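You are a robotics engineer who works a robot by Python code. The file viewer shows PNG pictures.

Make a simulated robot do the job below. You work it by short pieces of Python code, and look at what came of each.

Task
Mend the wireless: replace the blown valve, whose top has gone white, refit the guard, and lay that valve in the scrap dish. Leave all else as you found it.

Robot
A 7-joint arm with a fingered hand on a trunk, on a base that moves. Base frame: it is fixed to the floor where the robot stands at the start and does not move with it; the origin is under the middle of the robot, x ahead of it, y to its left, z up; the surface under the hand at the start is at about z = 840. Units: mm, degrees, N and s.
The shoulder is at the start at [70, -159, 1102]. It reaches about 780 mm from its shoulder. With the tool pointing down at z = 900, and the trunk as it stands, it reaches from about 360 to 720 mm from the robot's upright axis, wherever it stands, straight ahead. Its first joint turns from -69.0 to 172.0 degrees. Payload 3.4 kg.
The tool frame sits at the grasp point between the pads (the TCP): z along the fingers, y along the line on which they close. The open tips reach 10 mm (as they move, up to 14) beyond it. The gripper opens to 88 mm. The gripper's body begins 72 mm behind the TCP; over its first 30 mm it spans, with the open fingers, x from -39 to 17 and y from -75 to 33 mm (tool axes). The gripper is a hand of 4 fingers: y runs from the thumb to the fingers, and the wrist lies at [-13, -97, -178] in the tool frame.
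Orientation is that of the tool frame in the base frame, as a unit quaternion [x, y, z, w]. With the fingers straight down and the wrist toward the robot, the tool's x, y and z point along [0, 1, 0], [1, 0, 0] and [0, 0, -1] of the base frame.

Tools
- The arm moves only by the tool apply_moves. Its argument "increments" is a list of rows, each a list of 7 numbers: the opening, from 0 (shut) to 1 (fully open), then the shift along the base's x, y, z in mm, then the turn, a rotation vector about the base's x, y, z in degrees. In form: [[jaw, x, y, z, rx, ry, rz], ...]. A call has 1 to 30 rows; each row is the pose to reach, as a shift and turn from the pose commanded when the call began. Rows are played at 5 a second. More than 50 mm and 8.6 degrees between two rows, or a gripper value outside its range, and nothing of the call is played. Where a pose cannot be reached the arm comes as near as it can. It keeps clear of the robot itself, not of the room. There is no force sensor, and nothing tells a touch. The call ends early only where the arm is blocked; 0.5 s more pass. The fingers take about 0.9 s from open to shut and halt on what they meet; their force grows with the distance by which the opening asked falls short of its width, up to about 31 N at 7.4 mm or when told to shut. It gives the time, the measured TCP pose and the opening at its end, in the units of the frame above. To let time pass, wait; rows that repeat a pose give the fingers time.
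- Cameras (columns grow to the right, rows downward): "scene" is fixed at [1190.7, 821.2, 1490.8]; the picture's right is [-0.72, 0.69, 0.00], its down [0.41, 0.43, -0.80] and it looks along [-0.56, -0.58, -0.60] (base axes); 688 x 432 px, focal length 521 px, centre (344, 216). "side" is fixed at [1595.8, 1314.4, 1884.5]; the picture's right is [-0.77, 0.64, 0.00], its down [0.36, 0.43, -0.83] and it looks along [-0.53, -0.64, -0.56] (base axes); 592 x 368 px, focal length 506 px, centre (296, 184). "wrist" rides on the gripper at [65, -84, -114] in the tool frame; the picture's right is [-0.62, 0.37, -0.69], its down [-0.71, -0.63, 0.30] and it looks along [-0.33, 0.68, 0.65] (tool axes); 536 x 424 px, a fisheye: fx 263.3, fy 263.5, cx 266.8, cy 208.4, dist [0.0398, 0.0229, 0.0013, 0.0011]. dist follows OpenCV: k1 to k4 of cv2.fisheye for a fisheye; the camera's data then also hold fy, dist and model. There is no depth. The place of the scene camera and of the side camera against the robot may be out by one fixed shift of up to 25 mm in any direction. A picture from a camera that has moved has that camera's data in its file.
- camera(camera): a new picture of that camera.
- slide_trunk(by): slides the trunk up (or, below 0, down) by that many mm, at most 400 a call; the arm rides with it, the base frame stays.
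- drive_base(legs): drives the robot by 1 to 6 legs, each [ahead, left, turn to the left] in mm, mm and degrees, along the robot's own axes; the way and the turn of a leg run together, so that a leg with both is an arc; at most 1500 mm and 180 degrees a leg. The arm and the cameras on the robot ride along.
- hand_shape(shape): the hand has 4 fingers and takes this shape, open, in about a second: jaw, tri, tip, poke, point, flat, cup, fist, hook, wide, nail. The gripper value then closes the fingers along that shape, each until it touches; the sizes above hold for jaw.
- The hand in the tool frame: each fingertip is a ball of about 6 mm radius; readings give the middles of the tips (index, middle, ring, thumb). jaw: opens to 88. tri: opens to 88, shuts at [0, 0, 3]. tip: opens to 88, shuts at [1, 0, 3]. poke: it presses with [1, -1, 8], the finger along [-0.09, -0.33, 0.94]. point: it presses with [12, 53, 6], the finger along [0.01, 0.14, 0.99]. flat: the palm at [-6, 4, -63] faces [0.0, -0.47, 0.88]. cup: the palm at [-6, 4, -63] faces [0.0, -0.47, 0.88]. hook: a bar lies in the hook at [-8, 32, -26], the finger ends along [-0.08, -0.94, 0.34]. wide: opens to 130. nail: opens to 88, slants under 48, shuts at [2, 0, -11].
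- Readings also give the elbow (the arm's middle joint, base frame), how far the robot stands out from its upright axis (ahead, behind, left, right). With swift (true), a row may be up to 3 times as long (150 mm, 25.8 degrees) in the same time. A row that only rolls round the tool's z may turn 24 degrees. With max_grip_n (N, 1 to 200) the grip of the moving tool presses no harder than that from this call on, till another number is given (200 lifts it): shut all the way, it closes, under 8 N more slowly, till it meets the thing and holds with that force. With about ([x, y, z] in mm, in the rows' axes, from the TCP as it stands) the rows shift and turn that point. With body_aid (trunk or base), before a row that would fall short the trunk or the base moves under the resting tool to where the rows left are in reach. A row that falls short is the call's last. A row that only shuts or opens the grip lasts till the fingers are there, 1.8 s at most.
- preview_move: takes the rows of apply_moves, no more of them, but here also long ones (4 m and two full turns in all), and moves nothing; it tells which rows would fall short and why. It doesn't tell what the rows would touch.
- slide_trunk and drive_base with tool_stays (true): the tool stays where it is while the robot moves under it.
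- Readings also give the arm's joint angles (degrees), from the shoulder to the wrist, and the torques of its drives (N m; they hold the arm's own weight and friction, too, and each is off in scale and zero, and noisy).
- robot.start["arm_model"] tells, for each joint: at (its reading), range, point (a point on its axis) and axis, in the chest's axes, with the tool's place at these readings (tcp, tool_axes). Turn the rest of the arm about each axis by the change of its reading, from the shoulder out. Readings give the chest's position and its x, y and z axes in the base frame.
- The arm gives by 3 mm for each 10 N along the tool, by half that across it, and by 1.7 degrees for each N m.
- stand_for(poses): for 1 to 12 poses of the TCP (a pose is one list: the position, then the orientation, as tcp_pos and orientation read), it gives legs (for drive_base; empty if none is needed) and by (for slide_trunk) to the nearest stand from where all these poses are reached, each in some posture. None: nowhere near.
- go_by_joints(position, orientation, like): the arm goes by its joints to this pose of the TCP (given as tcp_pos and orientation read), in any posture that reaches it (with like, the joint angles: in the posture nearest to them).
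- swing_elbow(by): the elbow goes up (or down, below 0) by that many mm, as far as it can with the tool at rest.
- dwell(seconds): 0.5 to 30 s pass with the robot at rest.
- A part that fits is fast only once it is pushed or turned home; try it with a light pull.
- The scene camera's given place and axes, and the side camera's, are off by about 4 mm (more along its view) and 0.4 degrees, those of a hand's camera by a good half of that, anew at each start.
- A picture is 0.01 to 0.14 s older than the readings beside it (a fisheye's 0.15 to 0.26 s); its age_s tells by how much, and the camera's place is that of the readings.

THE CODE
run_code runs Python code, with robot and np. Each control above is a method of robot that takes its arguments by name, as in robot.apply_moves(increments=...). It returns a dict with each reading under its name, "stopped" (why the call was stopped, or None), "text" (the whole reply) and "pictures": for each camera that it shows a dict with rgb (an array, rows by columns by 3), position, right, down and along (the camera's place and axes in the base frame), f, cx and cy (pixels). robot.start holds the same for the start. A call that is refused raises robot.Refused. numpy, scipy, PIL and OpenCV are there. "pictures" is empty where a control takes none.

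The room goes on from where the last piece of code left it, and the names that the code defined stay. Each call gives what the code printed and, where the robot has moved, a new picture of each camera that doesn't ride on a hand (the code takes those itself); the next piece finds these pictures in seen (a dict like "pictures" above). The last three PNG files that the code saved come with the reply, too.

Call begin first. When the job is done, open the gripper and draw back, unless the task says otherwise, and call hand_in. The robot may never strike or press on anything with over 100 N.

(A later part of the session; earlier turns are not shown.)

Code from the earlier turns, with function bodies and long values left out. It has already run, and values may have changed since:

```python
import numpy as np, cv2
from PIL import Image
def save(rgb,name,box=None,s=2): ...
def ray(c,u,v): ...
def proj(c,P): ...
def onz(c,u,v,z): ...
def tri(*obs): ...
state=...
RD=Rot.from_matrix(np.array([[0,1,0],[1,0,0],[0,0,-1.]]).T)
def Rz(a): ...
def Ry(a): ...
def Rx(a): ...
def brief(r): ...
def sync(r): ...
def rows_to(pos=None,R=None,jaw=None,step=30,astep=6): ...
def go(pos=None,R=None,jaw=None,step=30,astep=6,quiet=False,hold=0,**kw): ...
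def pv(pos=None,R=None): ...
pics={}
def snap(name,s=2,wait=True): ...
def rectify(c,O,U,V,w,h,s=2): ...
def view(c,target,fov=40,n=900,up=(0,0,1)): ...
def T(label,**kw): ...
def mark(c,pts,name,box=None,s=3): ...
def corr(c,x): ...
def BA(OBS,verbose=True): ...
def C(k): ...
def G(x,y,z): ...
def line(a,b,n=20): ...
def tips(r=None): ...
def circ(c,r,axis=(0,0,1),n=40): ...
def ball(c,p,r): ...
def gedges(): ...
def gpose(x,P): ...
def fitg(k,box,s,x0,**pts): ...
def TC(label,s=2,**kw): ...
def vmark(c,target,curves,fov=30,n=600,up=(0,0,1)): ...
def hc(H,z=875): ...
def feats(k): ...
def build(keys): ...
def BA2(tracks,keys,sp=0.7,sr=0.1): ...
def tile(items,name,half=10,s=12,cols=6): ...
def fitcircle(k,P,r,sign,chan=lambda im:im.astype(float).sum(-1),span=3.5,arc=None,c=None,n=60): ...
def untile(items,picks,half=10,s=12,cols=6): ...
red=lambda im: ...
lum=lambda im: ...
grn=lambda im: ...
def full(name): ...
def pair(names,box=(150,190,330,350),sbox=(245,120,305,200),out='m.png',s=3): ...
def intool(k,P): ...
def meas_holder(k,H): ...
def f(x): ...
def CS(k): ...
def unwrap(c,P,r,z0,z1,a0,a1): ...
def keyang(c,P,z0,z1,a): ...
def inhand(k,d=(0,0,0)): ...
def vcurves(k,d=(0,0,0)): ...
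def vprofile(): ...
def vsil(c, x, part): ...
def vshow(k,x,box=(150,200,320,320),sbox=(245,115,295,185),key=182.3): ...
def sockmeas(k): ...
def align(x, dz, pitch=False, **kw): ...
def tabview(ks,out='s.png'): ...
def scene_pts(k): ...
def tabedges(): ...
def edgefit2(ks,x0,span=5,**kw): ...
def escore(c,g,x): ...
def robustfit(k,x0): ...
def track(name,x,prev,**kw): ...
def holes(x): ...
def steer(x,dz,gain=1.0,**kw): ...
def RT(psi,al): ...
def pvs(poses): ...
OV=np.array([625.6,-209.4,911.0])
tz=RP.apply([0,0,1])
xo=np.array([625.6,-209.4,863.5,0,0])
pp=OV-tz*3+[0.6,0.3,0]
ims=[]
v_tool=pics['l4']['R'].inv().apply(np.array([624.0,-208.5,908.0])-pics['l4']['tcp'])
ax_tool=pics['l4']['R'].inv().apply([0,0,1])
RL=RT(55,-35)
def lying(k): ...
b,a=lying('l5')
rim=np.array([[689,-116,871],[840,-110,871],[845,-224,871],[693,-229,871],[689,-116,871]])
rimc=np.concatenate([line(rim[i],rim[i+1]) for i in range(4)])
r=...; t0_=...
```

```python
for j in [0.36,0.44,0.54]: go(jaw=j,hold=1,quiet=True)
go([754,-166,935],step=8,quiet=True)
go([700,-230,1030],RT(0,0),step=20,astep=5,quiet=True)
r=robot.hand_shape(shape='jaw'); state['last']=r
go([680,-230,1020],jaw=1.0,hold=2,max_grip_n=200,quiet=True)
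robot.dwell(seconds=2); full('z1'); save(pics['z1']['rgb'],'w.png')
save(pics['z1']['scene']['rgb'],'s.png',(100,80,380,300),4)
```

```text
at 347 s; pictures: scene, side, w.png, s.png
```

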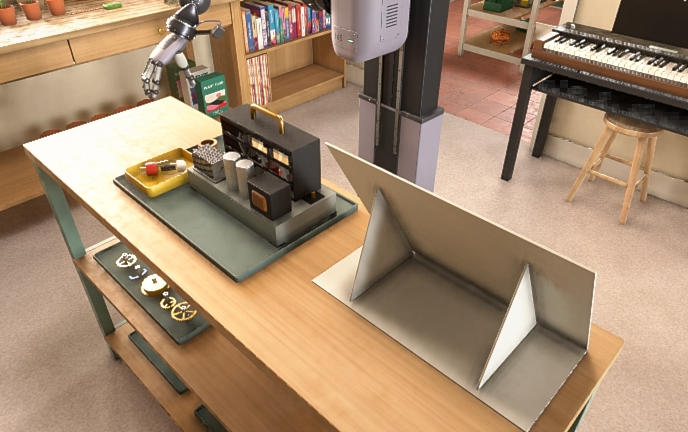

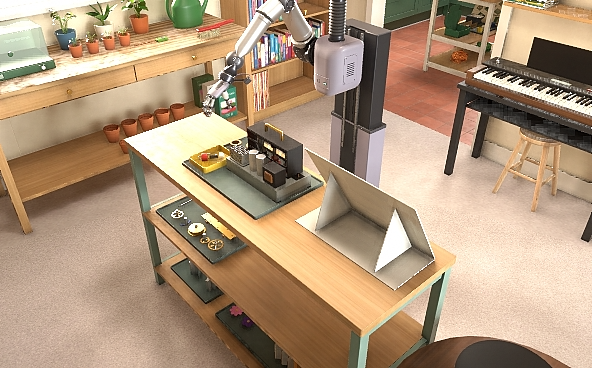

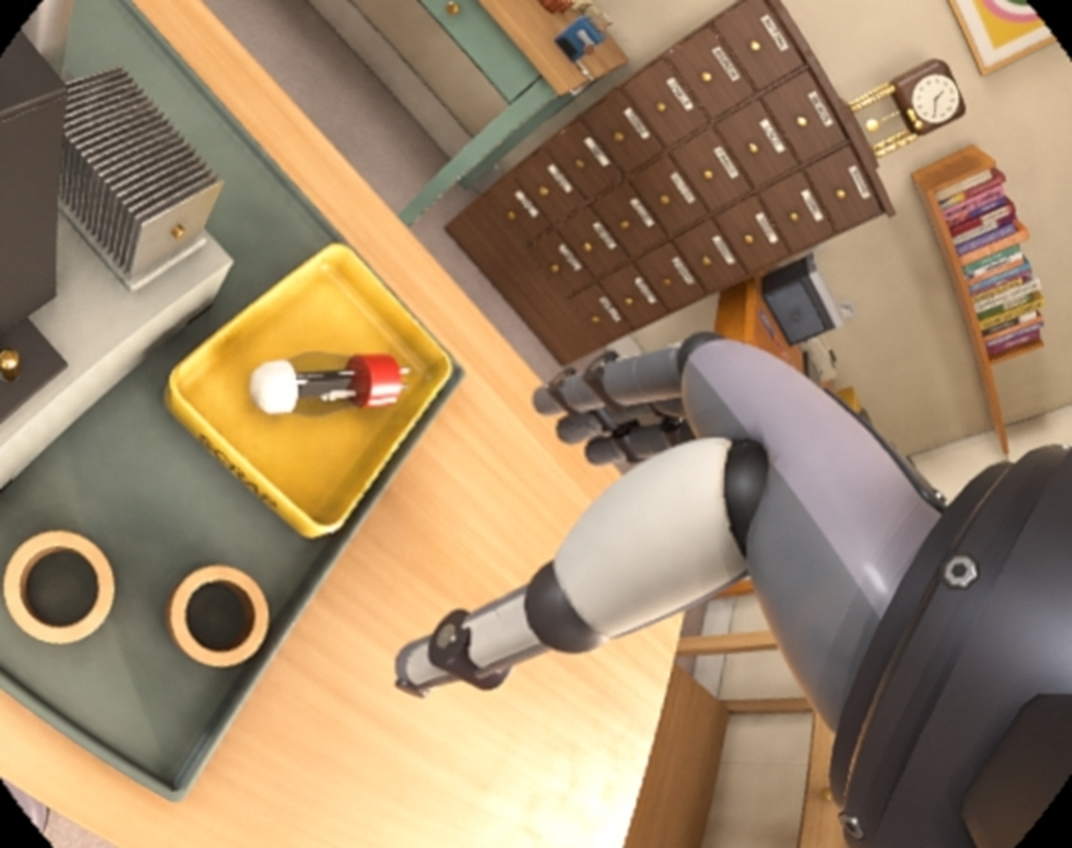

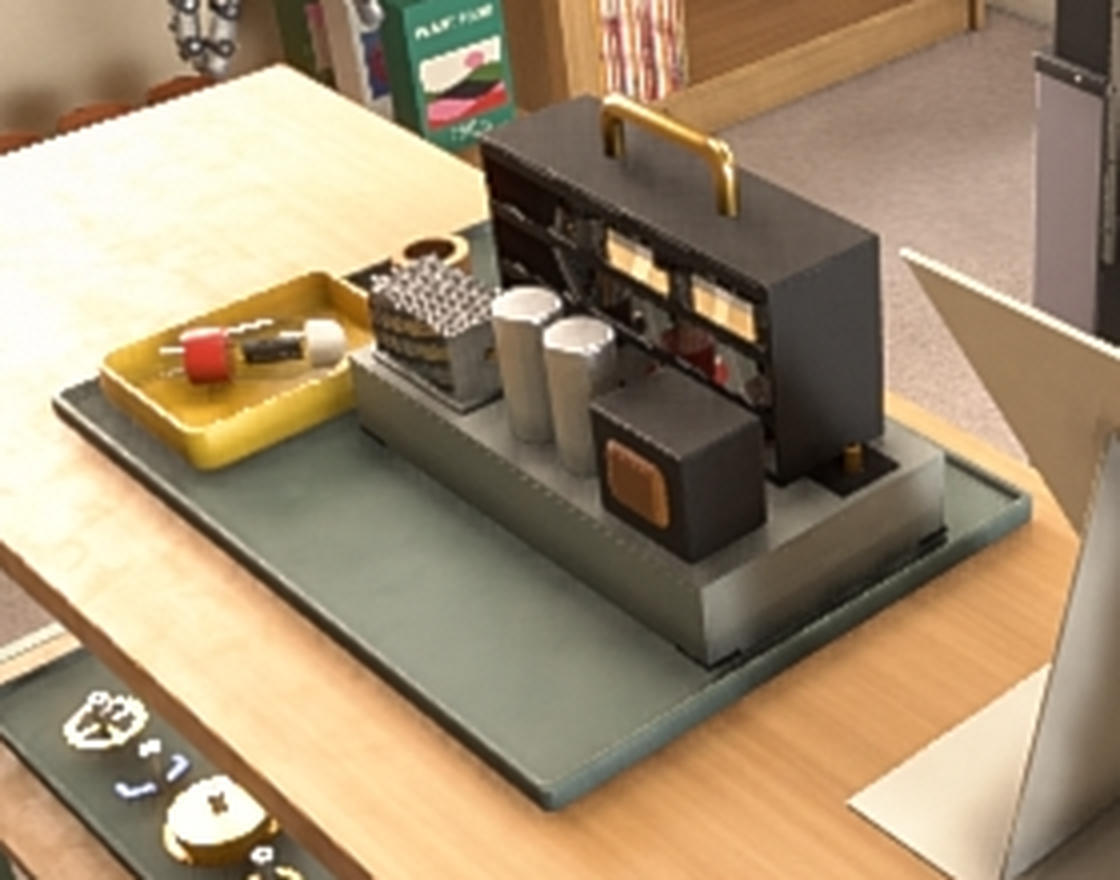

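```python
go([600,-200,1090],RD,quiet=True)
r=robot.drive_base(legs=[[-110,0,0],[0,150,0]]);brief(r);sync(r)
go([490,-10,1080],RD,quiet=True)
go([492,0,945],RD,step=20,hold=1); full('z2')
Image.fromarray(np.hstack([view(C(k),[620,54,940],55,750)['rgb'] for k in ['a4','z2']])).save('v.png')
go([480,0,1120],RD,step=25)
```

```text
t 355.2 tcp [486.9, -48.7, 1088.1] rot vs down [-0.2  0.2  0.2] open 81.0 stopped None 
  q [163.6, 25.9, 27.4, 122.7, -77.5, -37.8, 71.1] tau [7.09, -2.24, 2.39, -3.97, -0.16, 0.15, -0.03] elbow [187.7, -224.8, 1395.6]
t 359.2 tcp [492.9, -2.9, 945.7] rot vs down [ 0.2 -0.1  0. ] open 81.0 stopped None 
  q [141.1, 10.3, 26.5, 123.1, -119.8, -32.4, 120.8] tau [9.42, 0.79, 1.81, -2.46, -0.19, -0.14, -0.04] elbow [284.2, -151.7, 1358.3]
t 363.5 tcp [480.7, -2.0, 1120.7] rot vs down [ 0.2 -0.1  0. ] open 81.0 stopped None 
  q [163.1, 22.3, 36.7, 118.8, -70.9, -44.1, 72.0] tau [7.32, -0.32, 2.57, -4.59, -0.1, 0.11, -0.07] elbow [187.4, -206.4, 1408.2]
at 364 s; pictures: scene, side, v.png
```

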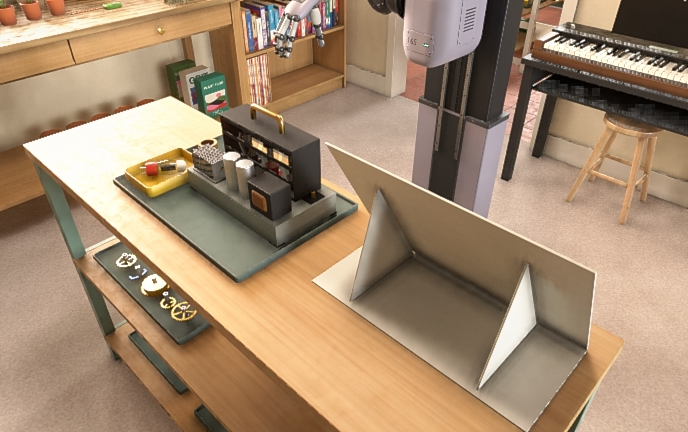

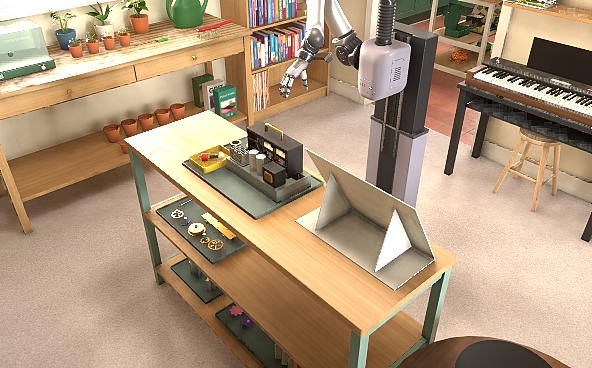

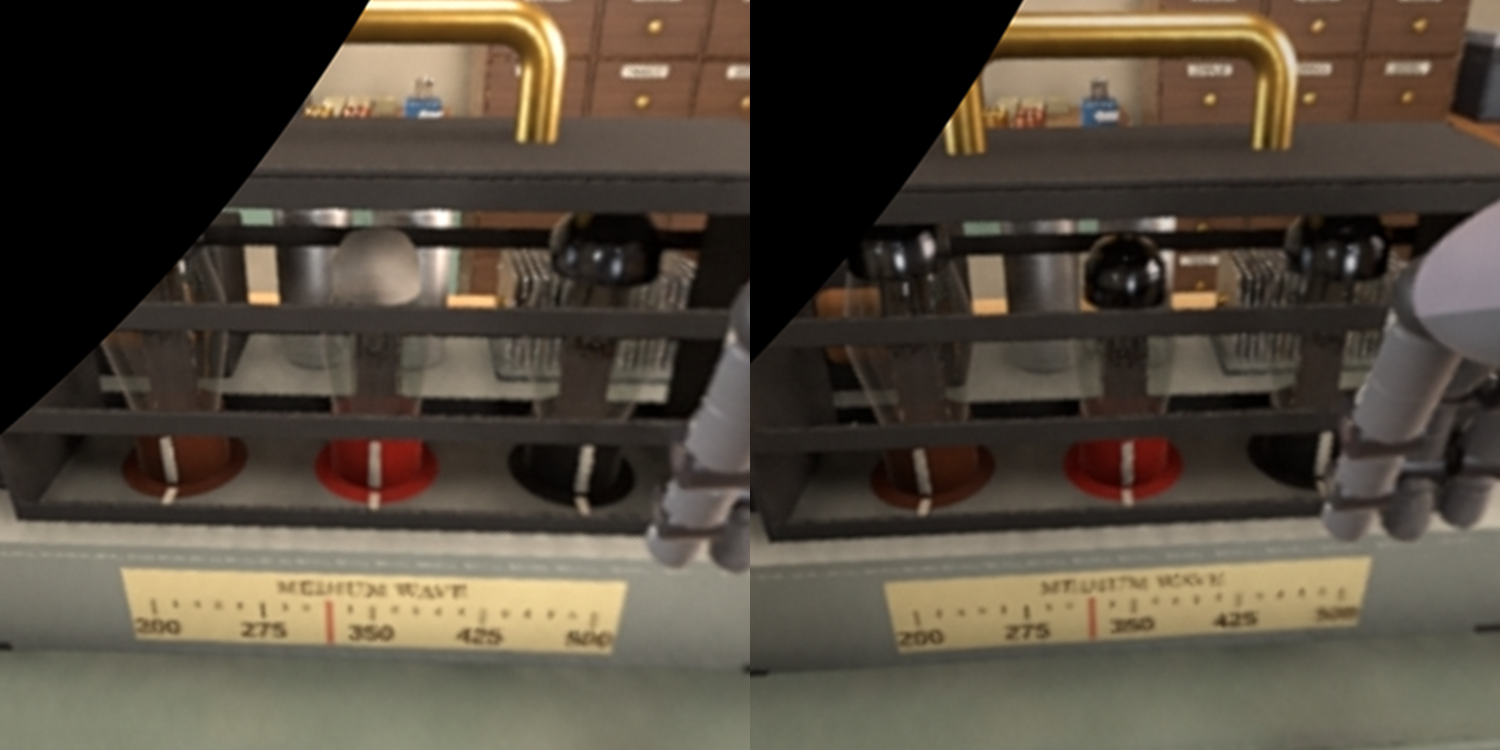

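Request:
hand_in()

```text
Handed in.
```

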